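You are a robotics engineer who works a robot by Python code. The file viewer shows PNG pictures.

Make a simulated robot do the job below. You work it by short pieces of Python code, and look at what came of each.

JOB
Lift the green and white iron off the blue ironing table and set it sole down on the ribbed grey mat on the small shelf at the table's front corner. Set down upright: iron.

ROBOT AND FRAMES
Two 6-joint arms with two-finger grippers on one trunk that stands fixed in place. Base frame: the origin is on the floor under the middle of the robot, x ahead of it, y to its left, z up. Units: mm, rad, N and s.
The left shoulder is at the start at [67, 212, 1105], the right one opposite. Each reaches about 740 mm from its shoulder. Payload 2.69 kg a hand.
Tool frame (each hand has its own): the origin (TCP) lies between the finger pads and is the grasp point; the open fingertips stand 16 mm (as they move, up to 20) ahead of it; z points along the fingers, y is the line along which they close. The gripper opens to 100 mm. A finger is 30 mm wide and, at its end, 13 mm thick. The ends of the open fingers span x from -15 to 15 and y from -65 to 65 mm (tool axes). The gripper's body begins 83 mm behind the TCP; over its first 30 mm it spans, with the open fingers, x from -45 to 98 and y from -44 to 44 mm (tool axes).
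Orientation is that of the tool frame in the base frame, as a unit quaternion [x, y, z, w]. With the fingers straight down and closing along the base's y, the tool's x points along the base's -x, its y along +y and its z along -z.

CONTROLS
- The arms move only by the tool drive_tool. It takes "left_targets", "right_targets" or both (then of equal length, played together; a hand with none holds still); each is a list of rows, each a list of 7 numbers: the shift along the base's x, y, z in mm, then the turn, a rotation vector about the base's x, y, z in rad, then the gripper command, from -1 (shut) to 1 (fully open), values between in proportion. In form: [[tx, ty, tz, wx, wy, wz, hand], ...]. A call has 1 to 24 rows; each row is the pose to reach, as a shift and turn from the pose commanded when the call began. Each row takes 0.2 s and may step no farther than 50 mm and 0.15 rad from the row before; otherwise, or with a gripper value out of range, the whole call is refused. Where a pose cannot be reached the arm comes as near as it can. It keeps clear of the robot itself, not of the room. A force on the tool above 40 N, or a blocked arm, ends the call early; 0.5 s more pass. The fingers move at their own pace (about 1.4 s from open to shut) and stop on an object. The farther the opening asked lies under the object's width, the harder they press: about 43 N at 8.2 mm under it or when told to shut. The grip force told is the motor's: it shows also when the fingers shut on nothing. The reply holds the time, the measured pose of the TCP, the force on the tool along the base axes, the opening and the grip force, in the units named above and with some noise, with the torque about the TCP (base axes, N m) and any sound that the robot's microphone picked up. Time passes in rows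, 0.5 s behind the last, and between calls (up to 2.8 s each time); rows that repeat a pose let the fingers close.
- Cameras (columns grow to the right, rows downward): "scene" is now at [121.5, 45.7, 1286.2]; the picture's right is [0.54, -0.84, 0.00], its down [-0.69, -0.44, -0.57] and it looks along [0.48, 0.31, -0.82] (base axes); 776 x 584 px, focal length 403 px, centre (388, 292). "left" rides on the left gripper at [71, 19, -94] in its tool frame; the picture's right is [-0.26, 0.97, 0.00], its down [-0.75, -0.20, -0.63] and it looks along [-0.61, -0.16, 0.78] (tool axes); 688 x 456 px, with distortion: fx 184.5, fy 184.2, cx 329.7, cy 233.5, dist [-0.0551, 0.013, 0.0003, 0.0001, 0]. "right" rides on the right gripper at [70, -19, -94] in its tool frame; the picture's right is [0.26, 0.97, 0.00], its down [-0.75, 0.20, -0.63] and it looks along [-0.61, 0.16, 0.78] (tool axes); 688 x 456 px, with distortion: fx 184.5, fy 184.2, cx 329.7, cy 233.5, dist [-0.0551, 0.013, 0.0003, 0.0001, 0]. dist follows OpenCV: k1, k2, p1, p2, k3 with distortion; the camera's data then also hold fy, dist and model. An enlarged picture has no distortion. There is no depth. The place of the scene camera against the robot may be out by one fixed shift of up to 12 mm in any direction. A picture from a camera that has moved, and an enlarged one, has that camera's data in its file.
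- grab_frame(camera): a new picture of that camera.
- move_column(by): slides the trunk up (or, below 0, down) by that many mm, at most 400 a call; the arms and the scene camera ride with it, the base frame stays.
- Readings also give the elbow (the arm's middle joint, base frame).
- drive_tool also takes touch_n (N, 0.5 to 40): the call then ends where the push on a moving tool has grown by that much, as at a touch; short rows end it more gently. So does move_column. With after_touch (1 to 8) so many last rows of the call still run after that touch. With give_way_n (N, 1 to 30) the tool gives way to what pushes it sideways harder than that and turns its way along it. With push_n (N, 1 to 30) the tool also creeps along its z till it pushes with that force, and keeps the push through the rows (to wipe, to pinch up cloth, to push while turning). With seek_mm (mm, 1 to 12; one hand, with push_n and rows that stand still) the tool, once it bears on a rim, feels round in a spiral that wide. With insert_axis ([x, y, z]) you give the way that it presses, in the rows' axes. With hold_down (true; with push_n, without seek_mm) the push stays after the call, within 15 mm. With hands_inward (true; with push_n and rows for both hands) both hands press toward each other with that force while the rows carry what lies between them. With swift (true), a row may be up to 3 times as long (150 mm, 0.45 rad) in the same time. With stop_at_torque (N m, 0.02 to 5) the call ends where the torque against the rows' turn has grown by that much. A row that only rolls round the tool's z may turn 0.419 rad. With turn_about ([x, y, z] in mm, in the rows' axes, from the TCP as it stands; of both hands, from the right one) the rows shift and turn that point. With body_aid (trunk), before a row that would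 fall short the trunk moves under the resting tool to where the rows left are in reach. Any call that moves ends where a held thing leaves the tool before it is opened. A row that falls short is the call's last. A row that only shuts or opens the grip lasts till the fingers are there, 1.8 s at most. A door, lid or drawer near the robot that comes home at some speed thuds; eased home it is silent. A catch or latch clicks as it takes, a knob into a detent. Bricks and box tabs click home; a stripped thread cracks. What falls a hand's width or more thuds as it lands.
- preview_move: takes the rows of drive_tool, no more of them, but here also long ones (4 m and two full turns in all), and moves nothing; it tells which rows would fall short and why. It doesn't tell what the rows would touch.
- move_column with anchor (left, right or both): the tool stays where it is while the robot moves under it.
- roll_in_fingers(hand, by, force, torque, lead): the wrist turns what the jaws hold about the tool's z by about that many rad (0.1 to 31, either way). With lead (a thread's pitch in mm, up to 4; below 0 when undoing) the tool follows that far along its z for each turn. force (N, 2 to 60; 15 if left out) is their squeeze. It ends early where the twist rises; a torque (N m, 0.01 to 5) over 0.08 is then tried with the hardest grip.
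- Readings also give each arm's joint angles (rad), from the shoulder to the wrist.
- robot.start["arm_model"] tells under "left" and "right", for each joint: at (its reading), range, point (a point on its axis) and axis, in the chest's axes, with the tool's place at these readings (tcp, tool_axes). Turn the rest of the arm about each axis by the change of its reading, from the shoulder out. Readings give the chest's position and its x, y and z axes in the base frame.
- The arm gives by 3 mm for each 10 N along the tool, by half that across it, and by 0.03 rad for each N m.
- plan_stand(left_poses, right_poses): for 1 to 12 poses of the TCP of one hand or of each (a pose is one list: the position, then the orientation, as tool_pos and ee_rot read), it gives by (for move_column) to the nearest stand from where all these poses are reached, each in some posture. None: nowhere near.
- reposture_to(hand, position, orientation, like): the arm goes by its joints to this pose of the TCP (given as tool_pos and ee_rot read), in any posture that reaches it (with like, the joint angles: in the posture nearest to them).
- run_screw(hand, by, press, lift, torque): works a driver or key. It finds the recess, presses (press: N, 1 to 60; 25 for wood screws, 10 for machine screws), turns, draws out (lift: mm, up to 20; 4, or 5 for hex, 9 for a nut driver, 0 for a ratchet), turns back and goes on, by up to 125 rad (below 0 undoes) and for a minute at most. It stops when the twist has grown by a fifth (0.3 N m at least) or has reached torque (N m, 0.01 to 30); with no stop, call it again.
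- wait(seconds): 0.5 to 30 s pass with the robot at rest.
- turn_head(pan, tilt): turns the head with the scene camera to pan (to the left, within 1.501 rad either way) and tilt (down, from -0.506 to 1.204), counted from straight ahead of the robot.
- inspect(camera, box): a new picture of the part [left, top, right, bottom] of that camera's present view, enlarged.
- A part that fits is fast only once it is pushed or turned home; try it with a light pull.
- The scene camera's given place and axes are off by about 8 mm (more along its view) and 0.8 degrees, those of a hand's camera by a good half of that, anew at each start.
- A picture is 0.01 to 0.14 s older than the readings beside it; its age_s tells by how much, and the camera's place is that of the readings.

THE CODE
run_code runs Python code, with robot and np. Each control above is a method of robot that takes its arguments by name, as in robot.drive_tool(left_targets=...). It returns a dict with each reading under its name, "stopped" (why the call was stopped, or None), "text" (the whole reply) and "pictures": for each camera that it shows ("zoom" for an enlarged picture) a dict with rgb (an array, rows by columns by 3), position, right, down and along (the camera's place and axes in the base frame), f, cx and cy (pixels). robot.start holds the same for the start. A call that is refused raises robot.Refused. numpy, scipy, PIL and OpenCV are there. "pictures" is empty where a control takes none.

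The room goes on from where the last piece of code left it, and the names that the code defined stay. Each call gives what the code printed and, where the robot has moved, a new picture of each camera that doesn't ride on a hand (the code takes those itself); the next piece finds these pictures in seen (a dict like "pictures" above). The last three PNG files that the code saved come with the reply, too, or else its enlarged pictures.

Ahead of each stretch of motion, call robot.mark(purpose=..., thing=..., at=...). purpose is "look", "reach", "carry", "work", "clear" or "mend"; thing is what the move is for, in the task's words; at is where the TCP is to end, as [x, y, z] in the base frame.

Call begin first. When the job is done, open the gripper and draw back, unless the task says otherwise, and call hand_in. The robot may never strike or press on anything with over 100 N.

Request:
begin()

```text
The code runs in /workdir/runs/start0.
clock: 0.0
left_tool_pos: [313.6, 428.6, 831.5]
left_ee_rot: [0.0, 1.0, 0.0, 0.0]
left_wrist_force: [-0.3, 0.2, 0.4]
left_ft_torque: [0.01, -0.03, 0.0]
left_opening: 99.9
left_gripper_force: 0.1
left_joint angles: [-0.15, 1.342, 0.0, 2.239, 1.304, -1.595, 0.602]
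left_elbow: [72.3, 494.9, 1039.9]
right_tool_pos: [545.4, 8.6, 765.3]
right_ee_rot: [0.0, 1.0, -0.001, -0.002]
right_wrist_force: [-0.4, -0.4, -0.1]
right_ft_torque: [0.0, -0.04, -0.01]
right_opening: 99.9
right_gripper_force: 0.0
right_joint angles: [1.4, -0.304, 0.0, 0.04, 0.157, -1.307, 0.56]
right_elbow: [327.3, -54.0, 1057.9]
trunk travel left (down, up): [-662.0, 278.0]
chest position: [-0.4, 0.0, 1104.3]
chest axes: [[1.0, -0.0002, -0.0001], [0.0002, 1.0, -0.0002], [0.0001, 0.0002, 1.0]]
head pan, tilt: [0.567, 0.965]
at 0 s; pictures: scene
```

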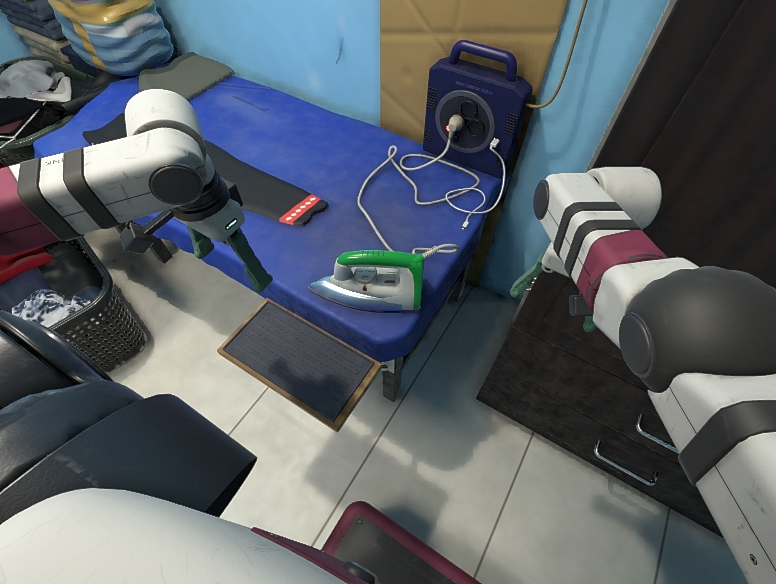

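```python
from PIL import Image
import json
s=robot.start
print(s.keys())
sc=s['pictures']['scene']
print({k:v for k,v in sc.items() if k!='rgb'})
print(s['arm_model'])
z=robot.inspect(camera='scene',box=[290,210,470,345])
Image.fromarray(z['pictures']['zoom']['rgb']).save('z1.png')
print({k:v for k,v in z['pictures']['zoom'].items() if k!='rgb'})
zi=z['pictures']['zoom']
l0=robot.grab_frame(camera='left')['pictures']['left']
r0=robot.grab_frame(camera='right')['pictures']['right']
print({k:v for k,v in l0.items() if k!='rgb'})
print({k:v for k,v in r0.items() if k!='rgb'})
Image.fromarray(l0['rgb']).resize((1376,912),Image.LANCZOS).save('l0.png')
Image.fromarray(r0['rgb']).resize((1376,912),Image.LANCZOS).save('r0.png')
```

```text
dict_keys(['stopped', 'text', 'clock', 'left_tool_pos', 'left_ee_rot', 'left_wrist_force', 'left_ft_torque', 'left_opening', 'left_gripper_force', 'left_joint angles', 'left_elbow', 'right_tool_pos', 'right_ee_rot', 'right_wrist_force', 'right_ft_torque', 'right_opening', 'right_gripper_force', 'right_joint angles', 'right_elbow', 'trunk travel left (down, up)', 'chest position', 'chest axes', 'head pan, tilt', 'pictures', 'arm_model'])
{'position': array([ 121.5,   45.7, 1286.2]), 'right': array([ 5.368e-01, -8.437e-01,  1.000e-04]), 'down': array([-0.6939, -0.4416, -0.5687]), 'along': array([ 0.4799,  0.3052, -0.8225]), 'f': 402.7, 'cx': 388.0, 'cy': 292.0, 'age_s': 0.054}
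{'left': {'at': [-0.15062, 1.34163, 0.0, 2.23856, 1.30446, -1.59506, 0.60284], 'range': [[-1.15192, 2.96706], [-0.40143, 2.56563], [0.0, 0.0], [0.03491, 2.51327], [-2.86234, 2.86234], [-2.00713, 2.00713], [-3.00197, 3.00197]], 'point': [[69.8, 147.8, 0.1], [67.0, 211.9, 0.3], [60.5, 295.8, -18.8], [72.4, 492.8, -67.3], [149.7, 471.9, -72.7], [313.7, 428.0, -68.7], [313.7, 428.0, -123.7]], 'axis': [[0.0, -0.9553, -0.2957], [0.9887, 0.0444, -0.1432], [0.0, 0.0, 0.0], [-0.1294, -0.2298, -0.9646], [-0.8232, 0.5671, -0.0247], [-0.5673, -0.8235, -0.0005], [-0.0007, -0.0002, 1.0]], 'slides': [False, False, False, False, False, False, False], 'tcp': [313.8, 428.0, -273.7], 'tool_axes': [[-1.0, 0.0005, -0.0007], [0.0005, 1.0, 0.0002], [0.0007, 0.0002, -1.0]]}, 'right': {'at': [1.4001, -0.30334, 0.0, 0.03997, 0.1576, -1.30673, 0.55955], 'range': [[-1.15192, 2.96706], [-0.40143, 2.56563], [0.0, 0.0], [0.03491, 2.51327], [-2.86234, 2.86234], [-2.00713, 2.00713], [-3.00197, 3.00197]], 'point': [[69.8, -148.3, 0.0], [88.5, -207.8, 15.1], [158.6, -164.6, -10.9], [326.7, -55.8, -45.6], [384.5, -24.7, -91.6], [545.5, 9.0, -133.8], [545.4, 9.0, -188.8]], 'axis': [[0.0, -0.9554, 0.2953], [-0.1697, -0.291, -0.9416], [0.0, 0.0, 0.0], [0.5591, -0.8152, 0.1512], [0.8177, 0.512, -0.2631], [0.5306, -0.8476, -0.0003], [-0.002, -0.0009, -1.0]], 'slides': [False, False, False, False, False, False, False], 'tcp': [545.1, 8.8, -338.8], 'tool_axes': [[-1.0, 0.0002, 0.002], [0.0002, 1.0, -0.0009], [-0.002, -0.0009, -1.0]]}}
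{'position': array([ 121.5,   45.7, 1286.2]), 'right': array([ 5.368e-01, -8.437e-01,  1.000e-04]), 'down': array([-0.6939, -0.4416, -0.5687]), 'along': array([ 0.4799,  0.3052, -0.8225]), 'f': 1736.1, 'cx': 422.5, 'cy': 354.5, 'age_s': 0.054}
{'position': array([242.1, 447.7, 925.6]), 'right': array([2.589e-01, 9.659e-01, 5.000e-04]), 'down': array([ 0.7503, -0.2014,  0.6297]), 'along': array([ 0.6084, -0.1626, -0.7768]), 'f': 184.5, 'cx': 329.7, 'cy': 233.5, 'fy': 184.2, 'dist': array([-0.0551,  0.013 ,  0.0003,  0.0001,  0.    ]), 'model': 'radial', 'age_s': 0.047}
{'position': array([475.3,  -9.9, 859.1]), 'right': array([-2.577e-01,  9.662e-01, -3.000e-04]), 'down': array([0.7523, 0.2008, 0.6275]), 'along': array([ 0.6064,  0.1615, -0.7786]), 'f': 184.5, 'cx': 329.7, 'cy': 233.5, 'fy': 184.2, 'dist': array([-0.0551,  0.013 ,  0.0003,  0.0001,  0.    ]), 'model': 'radial', 'age_s': 0.031}
at 0 s; pictures: z1.png, l0.png, r0.png
```

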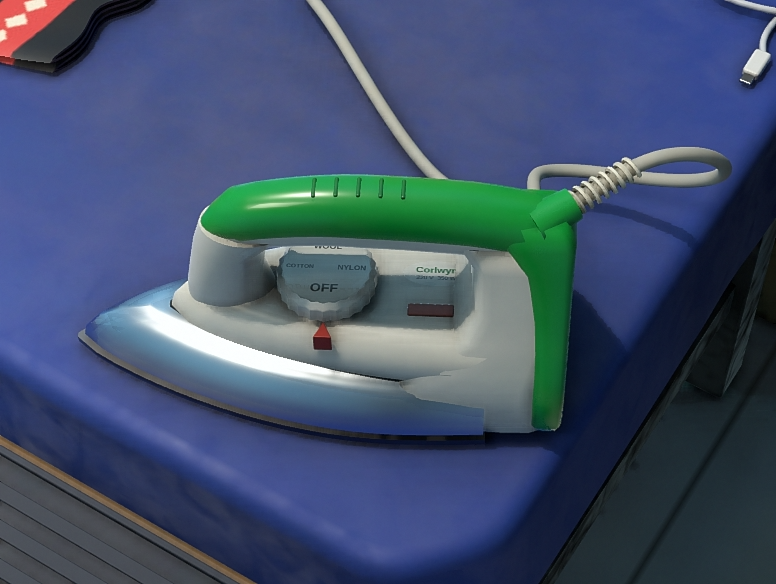

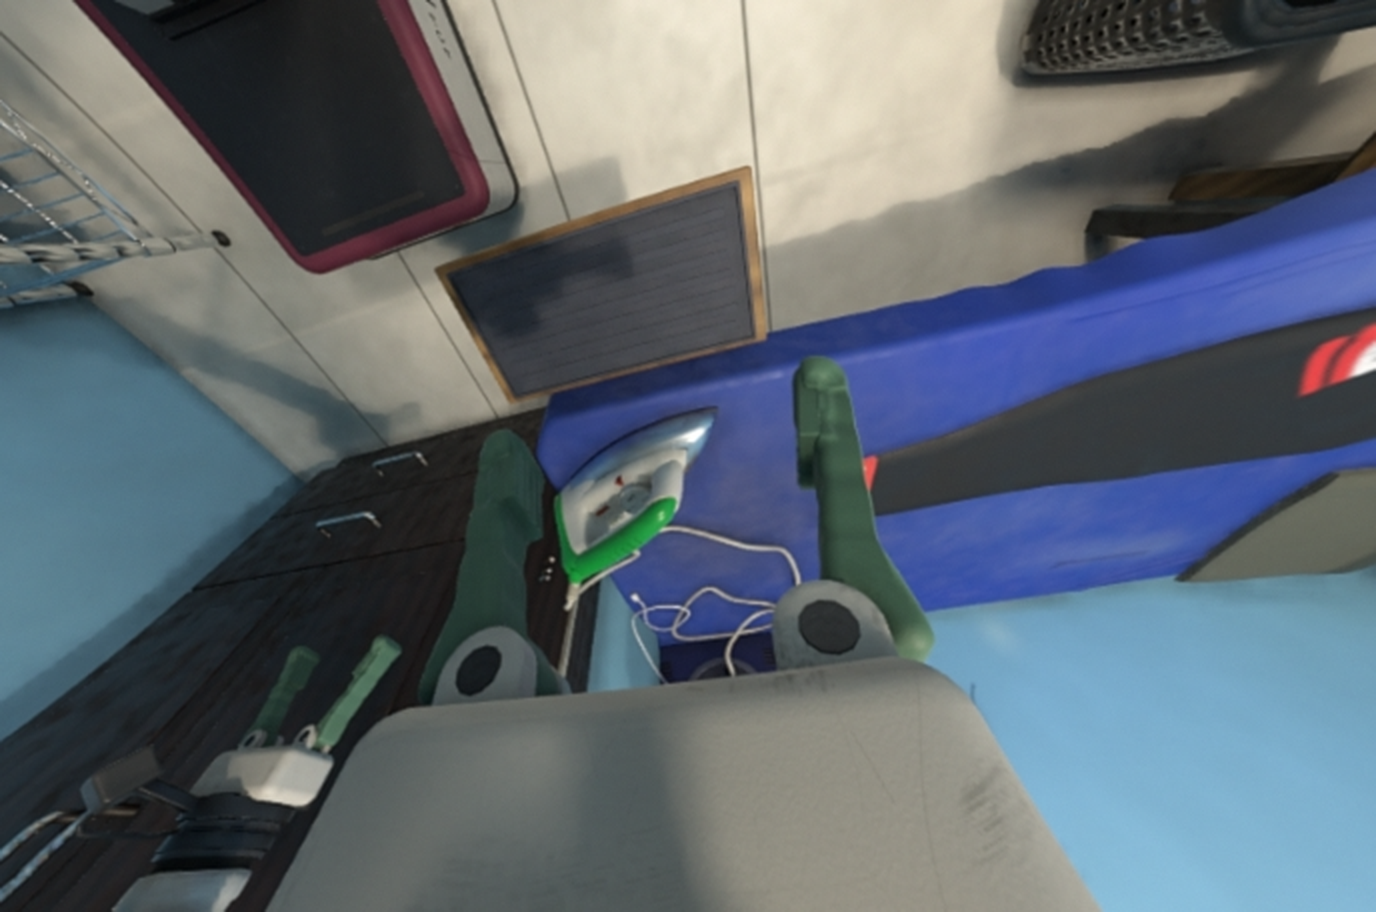

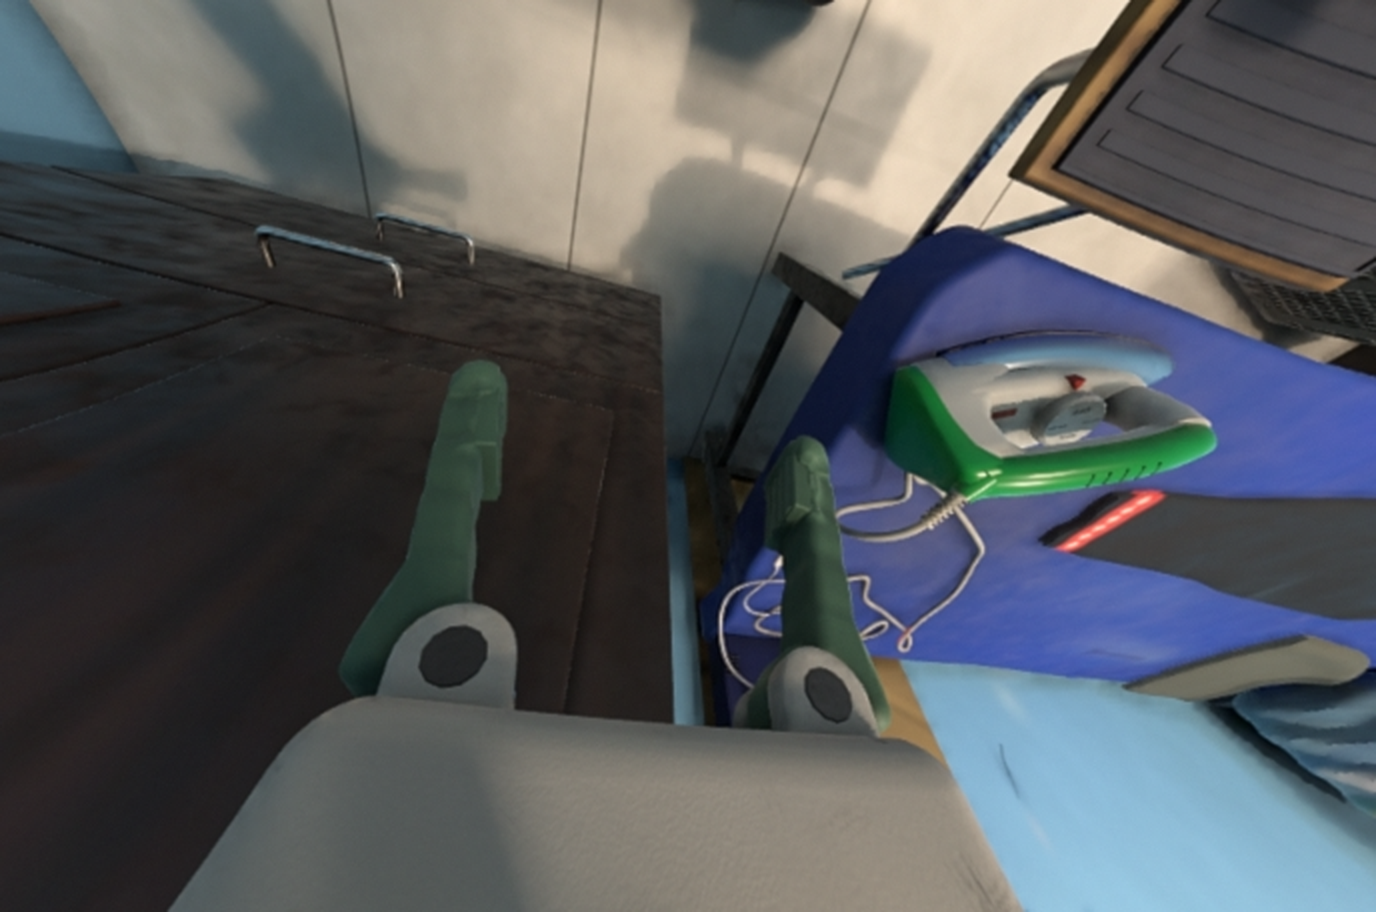

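```python
def zoom(cam,box,name):
    z=robot.inspect(camera=cam,box=box)['pictures']['zoom']
    Image.fromarray(z['rgb']).save(name)
    print(name,z['rgb'].shape,{k:v for k,v in z.items() if k!='rgb'})
    return z
zl=zoom('left',[255,185,405,315],'zl.png')
zr=zoom('right',[420,140,630,290],'zr.png')
zm=zoom('scene',[205,285,405,435],'zm.png')
```

```text
zl.png (452, 688, 3) {'position': array([242.1, 447.7, 925.6]), 'right': array([2.589e-01, 9.659e-01, 5.000e-04]), 'down': array([ 0.7503, -0.2014,  0.6297]), 'along': array([ 0.6084, -0.1626, -0.7768]), 'f': 630.3, 'cx': 342.9, 'cy': 168.2, 'age_s': 0.047}
zr.png (452, 688, 3) {'position': array([475.3,  -9.9, 859.1]), 'right': array([-2.577e-01,  9.662e-01, -3.000e-04]), 'down': array([0.7523, 0.2008, 0.6275]), 'along': array([ 0.6064,  0.1615, -0.7786]), 'f': 526.0, 'cx': -236.8, 'cy': 282.6, 'age_s': 0.031}
zm.png (584, 776, 3) {'position': array([ 121.5,   45.7, 1286.2]), 'right': array([ 5.368e-01, -8.437e-01,  1.000e-04]), 'down': array([-0.6939, -0.4416, -0.5687]), 'along': array([ 0.4799,  0.3052, -0.8225]), 'f': 1562.5, 'cx': 710.0, 'cy': 28.2, 'age_s': 0.054}
at 0 s; pictures: zl.png, zr.png, zm.png
```

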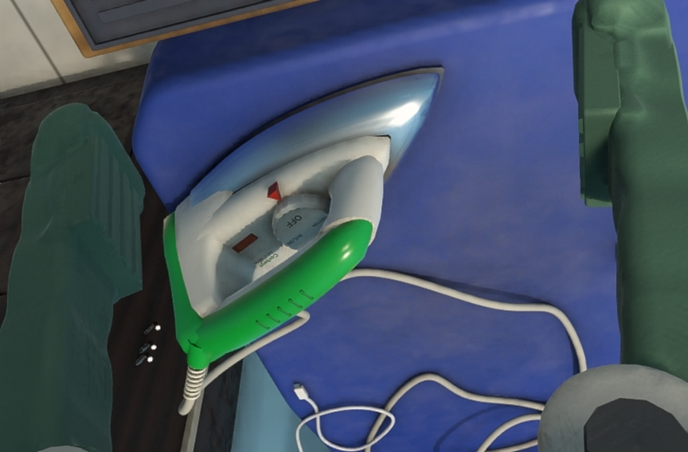

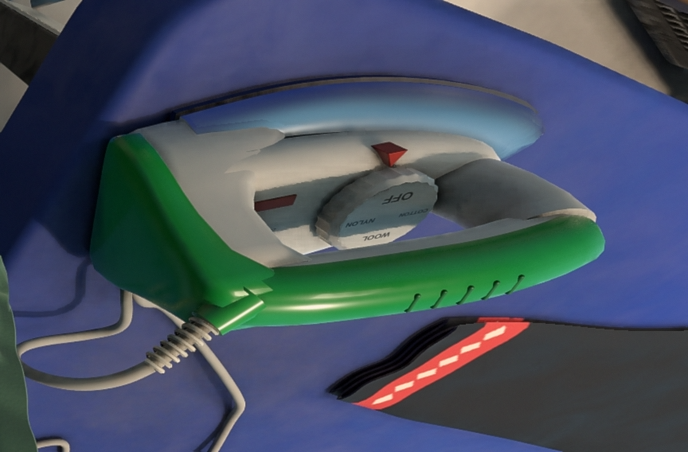

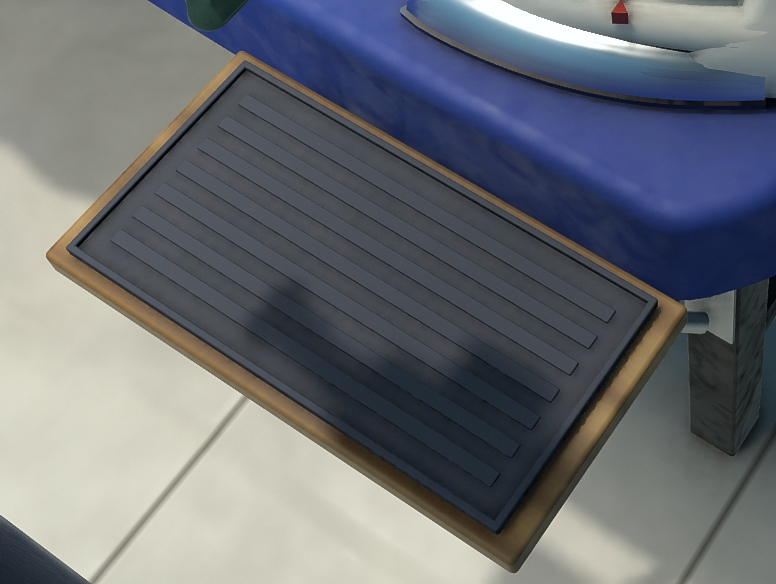

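```python
zlm=zoom('left',[205,70,405,210],'zlm.png')
zrm=zoom('right',[480,0,688,160],'zrm.png')
zc=zoom('scene',[330,90,540,280],'zc.png')
```

```text
zlm.png (452, 688, 3) {'position': array([242.1, 447.7, 925.6]), 'right': array([2.589e-01, 9.659e-01, 5.000e-04]), 'down': array([ 0.7503, -0.2014,  0.6297]), 'along': array([ 0.6084, -0.1626, -0.7768]), 'f': 559.0, 'cx': 423.9, 'cy': 523.5, 'age_s': 0.047}
zrm.png (452, 688, 3) {'position': array([475.3,  -9.9, 859.1]), 'right': array([-2.577e-01,  9.662e-01, -3.000e-04]), 'down': array([0.7523, 0.2008, 0.6275]), 'along': array([ 0.6064,  0.1615, -0.7786]), 'f': 481.4, 'cx': -325.0, 'cy': 647.0, 'age_s': 0.031}
zc.png (584, 776, 3) {'position': array([ 121.5,   45.7, 1286.2]), 'right': array([ 5.368e-01, -8.437e-01,  1.000e-04]), 'down': array([-0.6939, -0.4416, -0.5687]), 'along': array([ 0.4799,  0.3052, -0.8225]), 'f': 1237.8, 'cx': 243.5, 'cy': 620.9, 'age_s': 0.054}
at 0 s; pictures: zlm.png, zrm.png, zc.png
```

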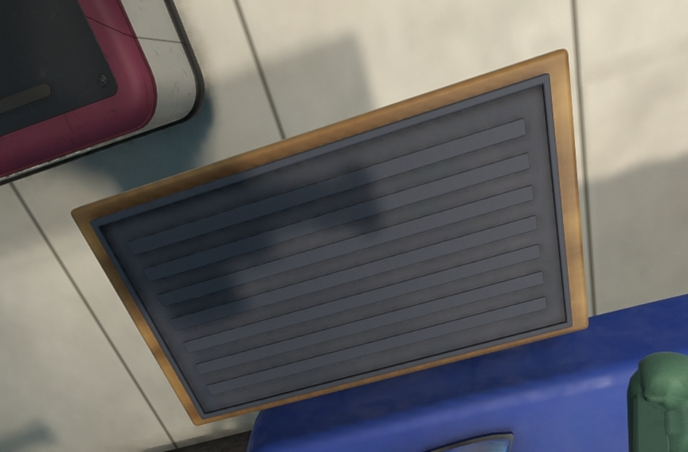

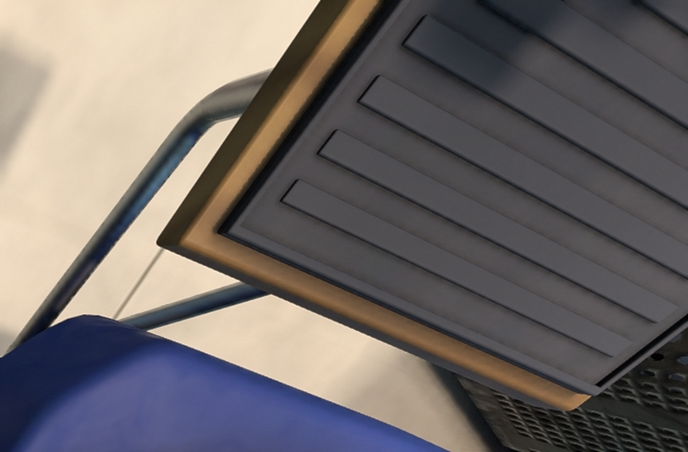

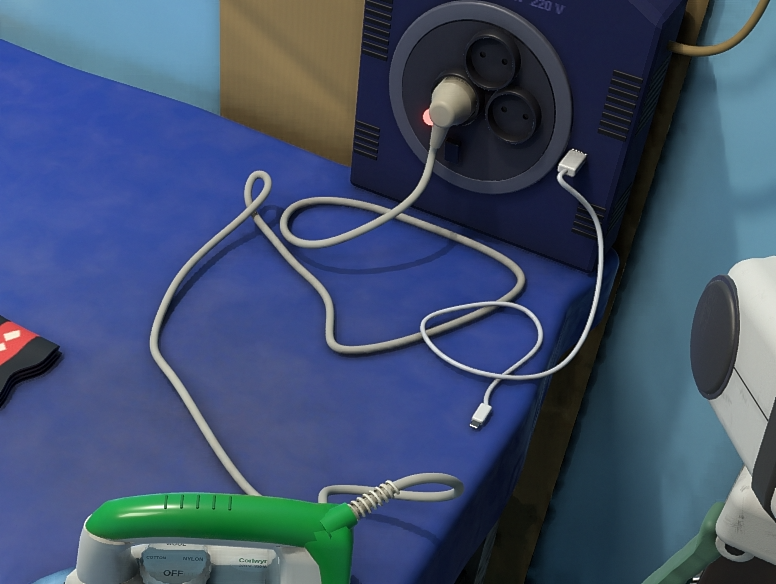

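```python
np.set_printoptions(precision=1,suppress=True)
def ray(c,u,v):
    d=c['along']+c['right']*(u-c['cx'])/c['f']+c['down']*(v-c['cy'])/c['f']
    return np.array(c['position'],float),d/np.linalg.norm(d)
def tri(*obs):
    A=np.zeros((3,3));b=np.zeros(3);R=[ray(*o) for o in obs]
    for p,d in R:
        M=np.eye(3)-np.outer(d,d);A+=M;b+=M@p
    X=np.linalg.solve(A,b)
    return X,np.array([np.linalg.norm(np.cross(X-p,d)) for p,d in R])
def onz(c,u,v,z):
    p,d=ray(c,u,v);return p+d*(z-p[2])/d[2]
def proj(c,X):
    d=np.array(X)-c['position'];w=d@c['along']
    return np.array([c['cx']+c['f']*(d@c['right'])/w,c['cy']+c['f']*(d@c['down'])/w])
P={
'tip':[(zi,79,334),(zl,444,67)],
'redtip':[(zi,322,322),(zl,277,200),(zr,391,166)],
'OFF':[(zi,323,287),(zl,295,221),(zr,397,198)],
'lamp':[(zi,430,310),(zl,245,242)],
'cordexit':[(zi,577,201),(zl,196,369),(zr,207,325)],
'coilend':[(zi,637,168),(zl,191,398),(zr,153,364)],
'rib1near':[(zi,313,197),(zl,302,290),(zr,522,276)],
'rib5near':[(zi,404,199),(zl,256,321),(zr,418,295)],
'solerear':[(zi,484,441),(zr,177,113)],
'heel':[(zi,545,430),(zl,168,216),(zr,122,136)],
'handlefront':[(zi,201,222),(zl,367,222),(zr,597,222)],
'matFL':[(zm,244,61),(zlm,572,327),(zrm,597,394)],
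'matFR':[(zm,657,298),(zlm,203,418),(zrm,222,232)],
'matNR':[(zm,498,531),(zlm,92,222)],
'matNL':[(zm,68,249),(zlm,549,74)],
'shFL':[(zm,242,51),(zlm,588,329),(zrm,574,410)],
'shFR':[(zm,686,306),(zlm,195,425),(zrm,179,246)],
'shNR':[(zm,515,565),(zlm,72,211)],
'shNL':[(zm,47,256),(zlm,567,49)],
'rib_a':[(zm,615,311),(zlm,209,395),(zrm,282,201)],
'rib_b':[(zm,247,94),(zlm,546,309),(zrm,612,356)],
}
T={}
for k,o in P.items():
    T[k],e=tri(*o);print(k,T[k],e)
    if len(o)==3: print('    ',tri(o[0],o[1])[0],tri(o[0],o[2])[0],tri(o[1],o[2])[0])
```

```text
tip [450.4 457.5 581.7] [0.8 0.8]
redtip [506.3 338.  611.2] [8.5 6.5 5.8]
     [493.2 338.3 627.5] [513.2 353.1 597. ] [508.5 332.  609.6]
OFF [518.9 346.2 620.1] [7.7 5.6 5.1]
     [506.7 346.3 634.7] [525.3 360.1 607.4] [521.1 340.8 618.8]
lamp [530.1 302.  620.8] [2.8 2.8]
cordexit [590.3 252.7 671.1] [7.1 4.3 4.6]
     [580.5 255.3 680.7] [599.9 264.4 658.2] [591.6 247.3 670.1]
coilend [616.8 237.9 676.8] [6.2 4.  3.7]
     [608.7 240.3 684.1] [626.6 247.9 666. ] [617.4 233.4 675.8]
rib1near [523.6 352.6 677.8] [7.1 5.6 4.6]
     [512.6 352.5 688.8] [529.4 364.9 668.9] [525.6 347.1 676.4]
rib5near [543.1 316.3 679.4] [7.  5.6 4.7]
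     [532.7 317.2 689.3] [550.  328.3 670.2] [544.8 310.7 678.2]
solerear [527.5 267.2 542. ] [0.2 0.2]
heel [539.1 231.1 563.5] [7.9 5.3 5.9]
     [527.6 234.6 577.3] [549.  244.2 542.7] [541.2 225.8 562.5]
handlefront [499.1 399.5 654. ] [7.9 5.5 4.7]
     [486.6 397.6 669.6] [503.9 413.7 643.5] [501.4 393.9 652.4]
matFL [393.4 515.2 556.4] [10.   7.   4.9]
     [378.  502.3 591.6] [394.2 534.4 542.1] [396.8 509.2 556.1]
matFR [394.  243.7 555.9] [6.4 4.8 4.9]
     [387.4 246.2 569.2] [396.  252.1 543.1] [395.6 239.1 554.7]
matNR [256.  244.9 563.6] [2.4 2.4]
matNL [253.8 507.9 576.1] [5.6 5.6]
shFL [400.8 526.5 548.8] [9.5 6.7 4.7]
     [385.2 512.9 583.5] [401.7 545.  535. ] [404.1 520.8 548.7]
shFR [401.1 231.5 549.8] [5.6 5.2 5.3]
     [394.2 233.6 561.9] [403.7 239.7 536.7] [402.8 227.5 549.2]
shNR [248.9 231.6 554. ] [1.8 1.8]
shNL [246.8 519.2 567.6] [5.8 5.8]
rib_a [377.7 258.1 557.1] [6.1 5.  5.3]
     [371.1 259.8 570.2] [379.2 267.2 543.8] [379.9 253.8 556.6]
rib_b [378.3 500.3 554.3] [9.8 6.9 5. ]
     [364.7 489.2 587.6] [378.8 518.9 540. ] [381.7 494.4 553.8]
at 0 s; pictures: none, as the robot has not moved
```

```python
zsl=zoom('scene',[160,205,290,303],'zsl.png')
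zsr=zoom('scene',[495,245,625,343],'zsr.png')
zlr=zoom('left',[90,290,240,410],'zlr.png')
from scipy.spatial.transform import Rotation as Rot
for h,c in (('left',zsl),('right',zsr),('right',zlr)):
    p=np.array(s[h+'_tool_pos']);R=Rot.from_quat(s[h+'_ee_rot']).as_matrix()
    for y in (-56,56):
        print(h,y,proj(c,p+R@[0,y,16]))
```

```text
zsl.png (584, 776, 3) {'position': array([ 121.5,   45.7, 1286.2]), 'right': array([ 0.5, -0.8,  0. ]), 'down': array([-0.7, -0.4, -0.6]), 'along': array([ 0.5,  0.3, -0.8]), 'f': 2399.8, 'cx': 1359.3, 'cy': 518.4, 'age_s': 0.054}
zsr.png (584, 776, 3) {'position': array([ 121.5,   45.7, 1286.2]), 'right': array([ 0.5, -0.8,  0. ]), 'down': array([-0.7, -0.4, -0.6]), 'along': array([ 0.5,  0.3, -0.8]), 'f': 2399.8, 'cx': -637.0, 'cy': 280.1, 'age_s': 0.054}
zlr.png (452, 688, 3) {'position': array([242.1, 447.7, 925.6]), 'right': array([0.3, 1. , 0. ]), 'down': array([ 0.8, -0.2,  0.6]), 'along': array([ 0.6, -0.2, -0.8]), 'f': 642.5, 'cx': 946.3, 'cy': -200.8, 'age_s': 0.047}
left -56 [643.5 477.1]
left 56 [313.6 285.9]
right -56 [554.3 483.7]
right 56 [143. 291.]
right -56 [307. 145.]
right 56 [458.1 123.3]
at 0 s; pictures: zsl.png, zsr.png, zlr.png
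```

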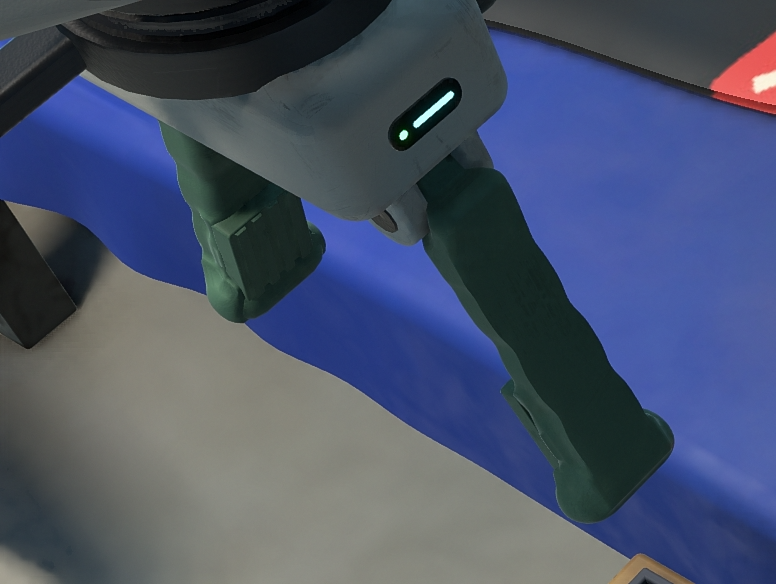

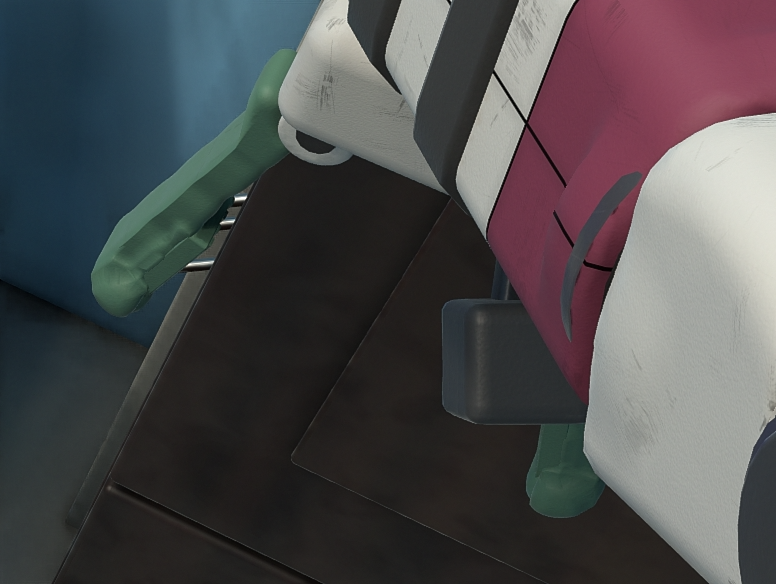

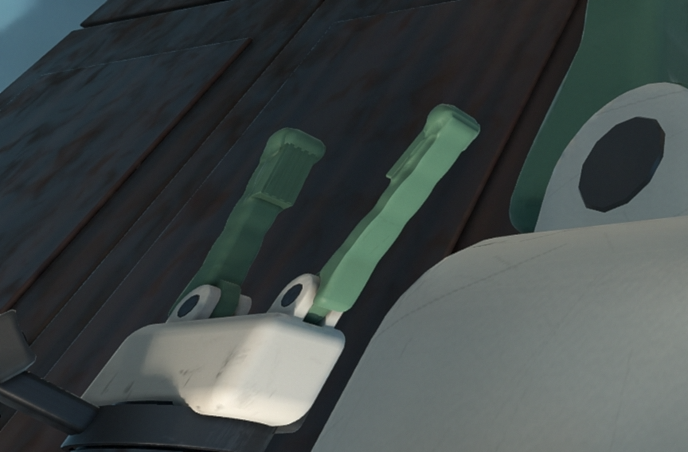

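```python
from scipy.optimize import least_squares
def camid(c):
    p=np.array(c['position'])
    return int(np.argmin([np.linalg.norm(p-q) for q in (sc['position'],l0['position'],r0['position'])]))
def adj(c,x):
    R=Rot.from_rotvec(x[3:6]).as_matrix()
    d=dict(c);d['position']=np.array(c['position'])+x[:3]
    for k in('right','down','along'): d[k]=R@c[k]
    return d
def tp(h,v): return np.array(s[h+'_tool_pos'])+Rot.from_quat(s[h+'_ee_rot']).as_matrix()@np.array(v,float)
known=[(zsl,618,467,tp('left',[0,-57.5,10]),8),(zsl,270,271,tp('left',[0,57.5,10]),8),
(zsr,123,281,tp('right',[0,57.5,10]),10),(zsr,563,478,tp('right',[0,-57.5,10]),14),
(zlr,298,144,tp('right',[0,-57.5,10]),3),(zlr,453,123,tp('right',[0,57.5,10]),3)]
keys=list(P)
loose={'heel':6,'handlefront':6,'cordexit':3,'coilend':3,'shFR':3,'shFL':3}
def res(x):
    cams=x[:18].reshape(3,6);X=dict(zip(keys,x[18:].reshape(-1,3)));r=[]
    for k in keys:
        for c,u,v in P[k]:
            r+=list((proj(adj(c,cams[camid(c)]),X[k])-[u,v])/loose.get(k,1.5))
    for c,u,v,Xk,sg in known: r+=list((proj(adj(c,cams[camid(c)]),Xk)-[u,v])/sg)
    r+=list(cams[0,:3]/8)+list(cams[0,3:]/0.01)
    for i in(1,2): r+=list(cams[i,:3]/3)+list(cams[i,3:]/0.006)
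    zs=np.array([X[k][2] for k in('matFL','matFR','matNR','matNL')]);r+=list((zs-zs.mean())/0.7)
    return np.array(r)
x0=np.r_[np.zeros(18),np.array([T[k] for k in keys]).ravel()]
o=least_squares(res,x0,x_scale='jac',loss='soft_l1')
cams=o.x[:18].reshape(3,6);print(cams[:,:3],np.degrees(cams[:,3:]),o.cost)
X=dict(zip(keys,o.x[18:].reshape(-1,3)))
for k in keys: print(k,X[k],[ (proj(adj(c,cams[camid(c)]),X[k])-[u,v]) for c,u,v in P[k]])
for c,u,v,Xk,sg in known: print(proj(adj(c,cams[camid(c)]),Xk)-[u,v])
```

```text
[[ 2.2  5.6 -2.1]
 [-2.5  2.7  5.7]
 [-2.6  0.3  5.9]] [[-0.6 -0.  -0.7]
 [ 0.  -0.2  0.4]
 [-0.1  0.3  0. ]] 16.482595812975372
tip [467.3 463.  557.2] [array([-0.1,  0.4]), array([0.2, 0.6])]
redtip [507.1 337.3 613.7] [array([1.1, 1.2]), array([2.8, 0.6]), array([0.5, 0. ])]
OFF [519.2 344.8 623.2] [array([0.1, 0.1]), array([-0. , -0.3]), array([0.1, 0.3])]
lamp [542.  299.3 611.1] [array([-0.1,  0.4]), array([0.3, 0.6])]
cordexit [590.8 251.7 673.5] [array([0.2, 0.4]), array([-0.7, -3.9]), array([0.3, 3.1])]
coilend [617.1 236.6 680. ] [array([-1.7,  0.2]), array([-2.3, -2. ]), array([-0.9,  3.1])]
rib1near [523.8 351.1 681.3] [array([-0.8, -0.2]), array([-0.4,  0.7]), array([-0.3, -0.3])]
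rib5near [543.4 315.  682.9] [array([-0.3,  0.1]), array([0. , 0.6]), array([-0.1, -0.2])]
solerear [520.2 254.2 561.6] [array([-0. , -0.6]), array([-0.2, -0.7])]
heel [539.7 230.2 565.5] [array([ 2. , -0.4]), array([ 1.1, -1.4]), array([ 1.2, -0.4])]
handlefront [499.3 397.9 657.3] [array([-0.6,  1.1]), array([-0.9, -1. ]), array([0. , 2.3])]
matFL [393.1 513.  560.5] [array([ 0.3, -0.6]), array([ 0.1, -1.5]), array([-0.4, -0.3])]
matFR [393.7 242.  560.1] [array([0.6, 2.5]), array([0.2, 0. ]), array([0.8, 1.3])]
matNR [258.8 242.1 560. ] [array([ 0.1, -0.7]), array([-0.5, -0.5])]
matNL [258.4 512.8 560. ] [array([-0.4, -0.8]), array([-0.7, -0.2])]
shFL [400.4 523.7 553.6] [array([-0.6, -1.6]), array([-1.2, -0.7]), array([-0.3, -0.4])]
shFR [401.1 229.9 554. ] [array([-0.1, -0.3]), array([1.1, 1.2]), array([-0.3, -1.2])]
shNR [251.6 228.6 550.4] [array([-0.3,  0.3]), array([0.1, 0.6])]
shNL [251.4 525.1 549.9] [array([-0.2,  0.1]), array([-0. ,  0.2])]
rib_a [377.7 256.5 561.2] [array([ 0.6, -0.6]), array([ 1.2, -0. ]), array([-0.1, -1. ])]
rib_b [378.2 497.9 558.8] [array([ 0.8, -0.1]), array([ 0.3, -0.6]), array([0.1, 0.1])]
[-3.6  1.5]
[-4.8 -1.5]
[ 2.3 -9.9]
[-11.8  -9.8]
[-1.6  0.3]
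[-0.7 -0.5]
at 0 s; pictures: none, as the robot has not moved
```

```python
A=lambda c:adj(c,cams[camid(c)])
# far ends of the handle's ribs, to find the centre line
for nm,ob in {'rib1far':[(zi,315,177),(zl,312,297)],'rib5far':[(zi,404,178),(zl,268,330)],
              'rib1near':[(zi,313,197),(zl,302,290)],'rib5near':[(zi,404,199),(zl,256,321)]}.items():
    print(nm,tri(*[(A(c),u,v) for c,u,v in ob]))
print('cabinet floor corner',onz(A(sc),476,398,0),onz(A(sc),720,535,0))
for zz in (557,560): print('tip',onz(A(zi),79,334,zz),onz(A(zl),444,67,zz))
print('heel far',onz(A(zr),90,258,565),'near',onz(A(zr),110,140,565))
def quat(yaw): return (Rot.from_euler('z',yaw,degrees=True)*Rot.from_quat([0,1,0,0])).as_quat().tolist()
poses=[[535,342,668]+quat(-60.5),[535,342,740]+quat(-60.5),[326,360,740]+quat(-90),[326,360,670]+quat(-90)]
print(robot.plan_stand(left_poses=poses)['text'])
p0=np.array(s['left_tool_pos'])
rows=[list(np.array(p[:3])-p0)+[0,0,np.radians(y),1] for p,y in zip([poses[1],poses[0],poses[1],poses[2],poses[3]],[-60.5,-60.5,-60.5,-90,-90])]
print(robot.preview_move(left_targets=rows)['text'])
zh=zoom('scene',[325,235,435,318],'zh.png')
zhl=zoom('left',[275,235,355,300],'zhl.png')
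```

```text
rib1far (array([532.8, 355.7, 681.3]), array([1.2, 1.2]))
rib5far (array([552.3, 320.4, 684.5]), array([0.4, 0.4]))
rib1near (array([524.5, 351.1, 680.3]), array([0.1, 0.1]))
rib5near (array([543.7, 315. , 682.4]), array([0.2, 0.2]))
cabinet floor corner [672.2  38.1   0. ] [ 673.9 -696.     0. ]
tip [467.7 463.2 557. ] [467.  462.9 557. ]
tip [466.3 461.5 560. ] [465.2 462.8 560. ]
heel far [622.8 268.3 565. ] near [544.2 224.8 565. ]
by: -100.0
left hand would fall short: row 1, 4 (row 1: joint 5 at its end (1 is at the shoulder); short by 182.0 mm and 0.75 rad; another posture of the arm reaches the last pose; with body_aid the robot looks for a place from which the rows are in reach)
zh.png (584, 776, 3) {'position': array([ 121.5,   45.7, 1286.2]), 'right': array([ 0.5, -0.8,  0. ]), 'down': array([-0.7, -0.4, -0.6]), 'along': array([ 0.5,  0.3, -0.8]), 'f': 2833.5, 'cx': 444.3, 'cy': 401.1, 'age_s': 0.054}
zhl.png (452, 688, 3) {'position': array([242.1, 447.7, 925.6]), 'right': array([0.3, 1. , 0. ]), 'down': array([ 0.8, -0.2,  0.6]), 'along': array([ 0.6, -0.2, -0.8]), 'f': 1266.7, 'cx': 446.3, 'cy': -10.6, 'age_s': 0.047}
at 0 s; pictures: scene, zh.png, zhl.png
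```

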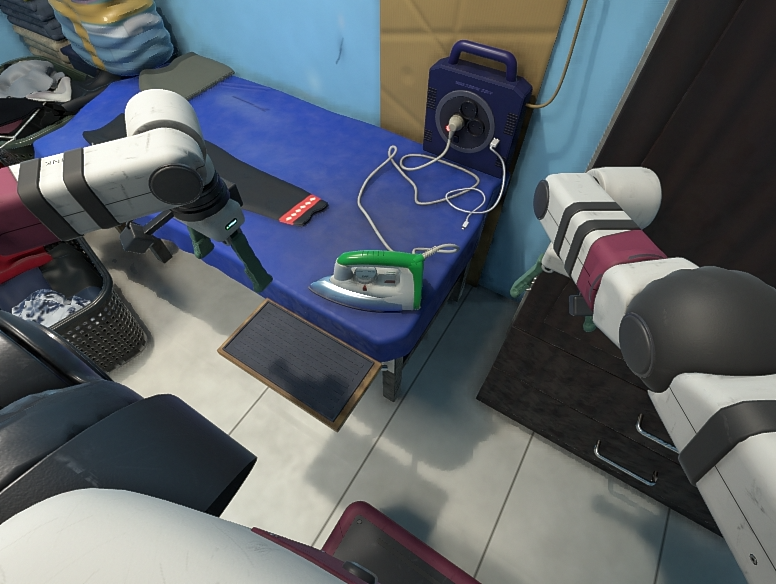

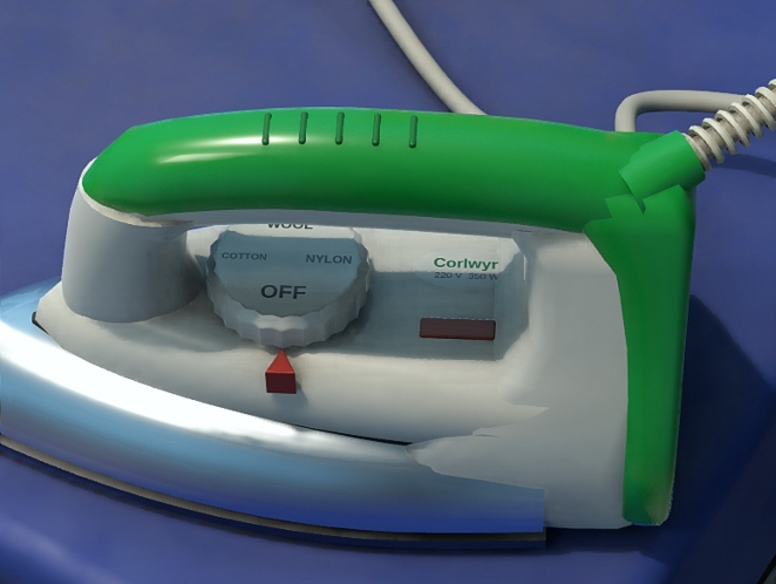

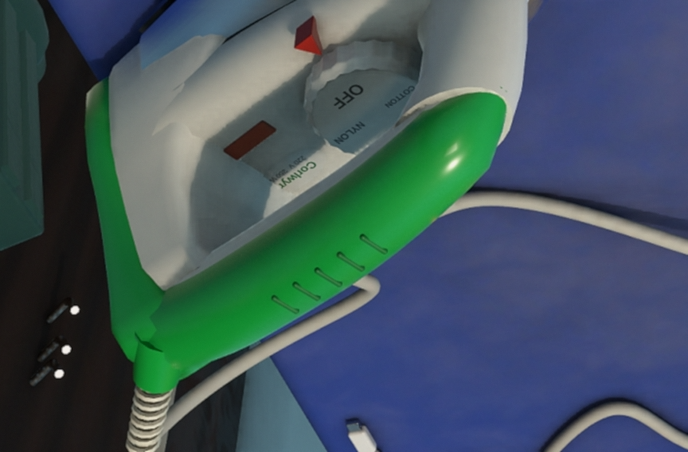

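```python
am=s['arm_model']['left']
def fk(q,chest):
    R=np.eye(3);t=np.zeros(3);pts=[]
    for i in range(7):
        p=np.array(am['point'][i]);a=np.array(am['axis'][i]);pts.append(R@p+t+chest)
        if np.linalg.norm(a)<.5: continue
        Ri=Rot.from_rotvec(a*(q[i]-am['at'][i])).as_matrix()
        t=R@(p-Ri@p)+t;R=R@Ri
    return R@np.array(am['tcp'])+t+chest,R@np.array(am['tool_axes']).T,pts
idx=[0,1,3,4,5,6];rg=np.array(am['range'])[idx]
def ik(p,Rg,q0,chest):
    def f(x):
        q=np.zeros(7);q[idx]=x;pp,R,_=fk(q,chest)
        return np.r_[pp-p,200*Rot.from_matrix(R@Rg.T).as_rotvec()]
    o=least_squares(f,np.clip(np.array(q0)[idx],rg[:,0]+1e-4,rg[:,1]-1e-4),bounds=(rg[:,0],rg[:,1]))
    q=np.zeros(7);q[idx]=o.x;return q,np.linalg.norm(o.fun)
np.set_printoptions(precision=2,suppress=True)
way=[(p0,0),([535,342,760],-61),([535,342,668],-61),([535,342,720],-61),([326,360,720],-90),([326,360,670],-90),([326,360,780],-90)]
for dz in (-60,-100,-140,-180):
    ch=np.array(s['chest position'])+[0,0,dz];q=np.array(am['at']);print('dz',dz)
    w=[(p0+[0,0,max(dz,-60)],0)]+way[1:]
    for (a,ya),(b,yb) in zip(w[:-1],w[1:]):
        me=0
        for t in np.linspace(0,1,8):
            q,e=ik(np.array(a)*(1-t)+np.array(b)*t,Rot.from_quat(quat(ya*(1-t)+yb*t)).as_matrix(),q,ch);me=max(me,e)
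        print(b,yb,q,round(me,1),fk(q,ch)[2][3])
```

```text
dz -60
[535, 342, 760] -61 [ 0.79  0.42  0.    1.22  0.42 -2.01 -0.97] 27.1 [306.06 296.28 887.57]
[535, 342, 668] -61 [ 0.75  0.34  0.    0.95  0.33 -1.7  -1.05] 0.9 [297.43 279.23 868.98]
[535, 342, 720] -61 [ 0.76  0.38  0.    1.13  0.38 -1.89 -1.  ] 0.0 [299.71 289.43 875.98]
[326, 360, 720] -90 [-0.02  0.76  0.    2.27  0.9  -2.01 -1.05] 21.7 [ 91.29 409.4  834.57]
[326, 360, 670] -90 [-0.02  0.52  0.    2.11  0.58 -2.01 -1.29] 8.9 [ 90.7  354.53 793.99]
[326, 360, 780] -90 [ 0.06  1.01  0.    2.39  1.21 -2.01 -0.8 ] 8.9 [111.67 454.63 893.02]
dz -100
[535, 342, 760] -61 [ 0.89  0.45  0.    1.12  0.45 -2.01 -0.99] 39.6 [323.02 298.32 874.64]
[535, 342, 668] -61 [ 0.75  0.37  0.    1.1   0.37 -1.85 -1.01] 22.3 [298.5  287.2  833.51]
[535, 342, 720] -61 [ 0.79  0.42  0.    1.22  0.42 -2.01 -0.97] 0.9 [306.06 296.28 847.57]
[326, 360, 720] -90 [ 0.03  0.93  0.    2.36  1.11 -2.01 -0.87] 33.5 [103.36 442.32 833.18]
[326, 360, 670] -90 [-0.03  0.71  0.    2.24  0.84 -2.01 -1.1 ] 8.9 [ 89.66 399.31 785.37]
[326, 360, 780] -90 [ 0.12  1.22  0.    2.43  1.43 -1.91 -0.68] 8.8 [120.27 480.78 910.41]
dz -140
[535, 342, 760] -61 [ 1.12  0.47  0.    0.8   0.42 -2.01 -1.07] 52.8 [353.45 284.69 894.19]
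[535, 342, 668] -61 [ 0.78  0.41  0.    1.2   0.41 -1.98 -0.98] 38.3 [303.68 294.36 803.41]
[535, 342, 720] -61 [ 0.89  0.45  0.    1.12  0.45 -2.01 -0.99] 22.3 [323.02 298.32 834.64]
[326, 360, 720] -90 [ 0.1   1.1   0.    2.41  1.32 -1.98 -0.73] 44.4 [117.98 467.48 837.92]
[326, 360, 670] -90 [ 0.01  0.89  0.    2.34  1.06 -2.01 -0.91] 6.6 [ 99.66 435.18 783.36]
[326, 360, 780] -90 [ 0.18  1.45  0.    2.44  1.63 -1.78 -0.63] 6.6 [121.59 495.22 935.67]
dz -180
[535, 342, 760] -61 [ 1.33  0.49  0.    0.5   0.38 -2.01 -1.14] 60.6 [368.84 271.52 916.69]
[535, 342, 668] -61 [ 0.86  0.44  0.    1.16  0.45 -2.01 -0.98] 43.8 [316.98 298.57 784.84]
[535, 342, 720] -61 [ 1.12  0.47  0.    0.8   0.42 -2.01 -1.07] 38.3 [353.45 284.69 854.19]
[326, 360, 720] -90 [ 1.28  0.69  0.    0.03  0.45 -2.01 -2.01] 174.6 [350.37 327.37 923.54]
[326, 360, 670] -90 [ 1.18  0.65  0.    0.03  0.49 -1.94 -2.01] 174.6 [347.78 324.6  891.04]
[326, 360, 780] -90 [ 1.41  0.74  0.    0.03  0.39 -2.01 -2.01] 184.1 [349.57 328.32 961.89]
at 0 s; pictures: none, as the robot has not moved
```

```python
def margin(q): return np.min(np.minimum(q[idx]-rg[:,0],rg[:,1]-q[idx]))
for dz in (40,20,0,-20,-40):
    ch=np.array(s['chest position'])+[0,0,dz];print('dz',dz)
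    for z in (668,700,730,770):
        q=np.array([0.75,0.34,0,0.95,0.33,-1.7,-1.05]);out=[]
        for t in np.linspace(0,1,6):
            p=np.array([535,342,z])*(1-t)+np.array([326,360,z])*t
            q2,e=ik(p,Rot.from_quat(quat(-61-29*t)).as_matrix(),q,ch)
            if e<1:q=q2
            out.append('(%.2f %.2f e%.0f)'%(q2[3],q2[5],e))
        print(z,*out)
```

```text
dz 40
668 (0.27 -1.13 e11) (0.80 -1.41 e0) (1.14 -1.55 e0) (1.38 -1.63 e0) (1.57 -1.67 e0) (1.73 -1.69 e0)
700 (0.40 -1.29 e0) (1.00 -1.57 e0) (1.30 -1.69 e0) (1.52 -1.76 e0) (1.70 -1.79 e0) (1.86 -1.81 e0)
730 (0.74 -1.52 e0) (1.15 -1.70 e0) (1.42 -1.80 e0) (1.63 -1.87 e0) (1.82 -1.90 e0) (1.97 -1.91 e0)
770 (0.96 -1.71 e0) (1.30 -1.85 e0) (1.55 -1.94 e0) (1.76 -2.00 e0) (1.95 -2.01 e4) (2.11 -2.01 e2)
dz 20
668 (0.27 -1.19 e3) (0.93 -1.52 e0) (1.24 -1.64 e0) (1.47 -1.71 e0) (1.66 -1.75 e0) (1.81 -1.76 e0)
700 (0.67 -1.46 e0) (1.10 -1.66 e0) (1.38 -1.77 e0) (1.60 -1.83 e0) (1.78 -1.87 e0) (1.94 -1.87 e0)
730 (0.86 -1.62 e0) (1.23 -1.78 e0) (1.49 -1.88 e0) (1.70 -1.94 e0) (1.88 -1.97 e0) (2.04 -1.97 e0)
770 (1.04 -1.78 e0) (1.36 -1.92 e0) (1.61 -2.01 e1) (1.83 -2.01 e10) (2.02 -2.01 e11) (2.18 -2.01 e7)
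dz 0
668 (0.54 -1.38 e0) (1.05 -1.61 e0) (1.33 -1.72 e0) (1.55 -1.79 e0) (1.74 -1.82 e0) (1.89 -1.83 e0)
700 (0.81 -1.57 e0) (1.19 -1.74 e0) (1.45 -1.84 e0) (1.67 -1.90 e0) (1.85 -1.94 e0) (2.01 -1.94 e0)
730 (0.96 -1.71 e0) (1.30 -1.85 e0) (1.55 -1.94 e0) (1.76 -2.00 e0) (1.95 -2.01 e4) (2.11 -2.01 e2)
770 (1.10 -1.85 e0) (1.41 -1.99 e0) (1.66 -2.01 e12) (1.90 -2.01 e18) (2.09 -2.01 e16) (2.24 -2.01 e9)
dz -20
668 (0.73 -1.51 e0) (1.14 -1.69 e0) (1.41 -1.80 e0) (1.63 -1.86 e0) (1.81 -1.89 e0) (1.96 -1.90 e0)
700 (0.91 -1.66 e0) (1.26 -1.82 e0) (1.52 -1.91 e0) (1.73 -1.97 e0) (1.92 -2.00 e0) (2.08 -2.00 e0)
730 (1.04 -1.78 e0) (1.36 -1.92 e0) (1.61 -2.01 e1) (1.83 -2.01 e10) (2.02 -2.01 e11) (2.18 -2.01 e7)
770 (1.16 -1.92 e0) (1.45 -2.01 e8) (1.73 -2.01 e23) (1.97 -2.01 e24) (2.15 -2.01 e18) (2.30 -2.01 e8)
dz -40
668 (0.85 -1.61 e0) (1.22 -1.77 e0) (1.48 -1.87 e0) (1.69 -1.93 e0) (1.88 -1.96 e0) (2.04 -1.96 e0)
700 (1.00 -1.75 e0) (1.33 -1.89 e0) (1.58 -1.98 e0) (1.80 -2.01 e5) (1.99 -2.01 e8) (2.15 -2.01 e5)
730 (1.10 -1.85 e0) (1.41 -1.99 e0) (1.66 -2.01 e12) (1.90 -2.01 e18) (2.09 -2.01 e16) (2.24 -2.01 e9)
770 (1.20 -1.98 e0) (1.48 -2.01 e20) (1.80 -2.01 e31) (2.03 -2.01 e28) (2.20 -2.01 e18) (2.34 -2.01 e7)
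at 0 s; pictures: none, as the robot has not moved
```

```python
ang=np.radians(-61.2);U=np.array([np.cos(ang),np.sin(ang),0]);V=np.array([-np.sin(ang),np.cos(ang),0])
G=np.array([534.4,342.6,0])
for nm,c,u,v in [('s top',zh,320,107),('s greenlow',zh,300,209),('s low',zh,300,224),('l top',zhl,370,276),('l greenlow',zhl,330,176),('l low',zhl,325,167),('r top',zr,490,298),('r greenlow',zr,460,243),('r low',zr,455,232)]:
    p,d=ray(A(c),u,v);out=[]
    for vv in (-16,0,16):
        t=(vv-(p-G)@V)/(d@V);Q=p+t*d;out.append((vv,round((Q-G)@U),round(Q[2],1)))
    print(nm,out)
ch=np.array(s['chest position'])
pre=np.array([534.4,342.6,728.])
N=14;rows=[];q=np.array(am['at'])
R0=Rot.from_quat([0,1,0,0])
for i in range(1,N+1):
    t=i/N;w=t*t*(3-2*t)
    p=p0+(pre-p0)*np.array([w,w,1-(1-w)**1.6])
    Rr=Rot.from_rotvec([0,-0.16*np.sin(np.pi*w**0.8),0])*Rot.from_euler('z',-61.2*w,degrees=True)
    q,e=ik(p,(Rr*R0).as_matrix(),q,ch);print(p,q,round(e,1))
    rows.append(list(p-p0)+list(Rr.as_rotvec())+[1])
print(robot.preview_move(left_targets=rows)['text'])
```

```text
s top [(-16, 4, np.float64(710.7)), (0, 3, np.float64(691.8)), (16, 1, np.float64(672.8))]
s greenlow [(-16, -2, np.float64(666.9)), (0, -4, np.float64(646.5)), (16, -6, np.float64(626.1))]
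s low [(-16, -3, np.float64(660.1)), (0, -5, np.float64(639.5)), (16, -6, np.float64(618.9))]
l top [(-16, -28, np.float64(711.1)), (0, -11, np.float64(692.6)), (16, 7, np.float64(674.1))]
l greenlow [(-16, -7, np.float64(661.0)), (0, 12, np.float64(638.3)), (16, 31, np.float64(615.6))]
l low [(-16, -4, np.float64(655.4)), (0, 15, np.float64(632.2)), (16, 35, np.float64(609.0))]
r top [(-16, 21, np.float64(699.3)), (0, 2, np.float64(686.5)), (16, -18, np.float64(673.8))]
r greenlow [(-16, 2, np.float64(665.8)), (0, -19, np.float64(650.5)), (16, -40, np.float64(635.1))]
r low [(-16, -2, np.float64(658.3)), (0, -24, np.float64(642.4)), (16, -46, np.float64(626.5))]
[316.82 427.35 829.1 ] [-0.15  1.32  0.    2.24  1.28 -1.59  0.58] 0.0
[325.83 423.84 822.48] [-0.12  1.24  0.    2.23  1.21 -1.64  0.53] 0.0
[339.67 418.45 812.65] [-0.07  1.12  0.    2.21  1.11 -1.7   0.42] 0.0
[357.37 411.55 800.68] [-0.01  0.97  0.    2.16  0.99 -1.77  0.27] 0.0
[377.97 403.53 787.63] [ 0.06  0.83  0.    2.09  0.86 -1.83  0.09] 0.0
[400.5  394.75 774.49] [ 0.14  0.7   0.    1.99  0.73 -1.86 -0.1 ] 0.0
[424.   385.6  762.14] [ 0.22  0.6   0.    1.87  0.62 -1.87 -0.29] 0.0
[447.5  376.45 751.28] [ 0.31  0.51  0.    1.73  0.53 -1.87 -0.47] 0.0
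[470.03 367.67 742.4 ] [ 0.4   0.45  0.    1.57  0.46 -1.85 -0.63] 0.0
[490.63 359.65 735.77] [ 0.5   0.41  0.    1.41  0.41 -1.82 -0.77] 0.0
[508.33 352.75 731.39] [ 0.59  0.38  0.    1.25  0.38 -1.78 -0.89] 0.0
[522.17 347.36 729.01] [ 0.66  0.36  0.    1.1   0.35 -1.74 -0.98] 0.0
[531.18 343.85 728.12] [ 0.72  0.35  0.    1.    0.34 -1.71 -1.03] 0.0
[534.4 342.6 728. ] [ 0.74  0.34  0.    0.96  0.34 -1.7  -1.05] 0.0
every row is in reach
at 0 s; pictures: scene
```

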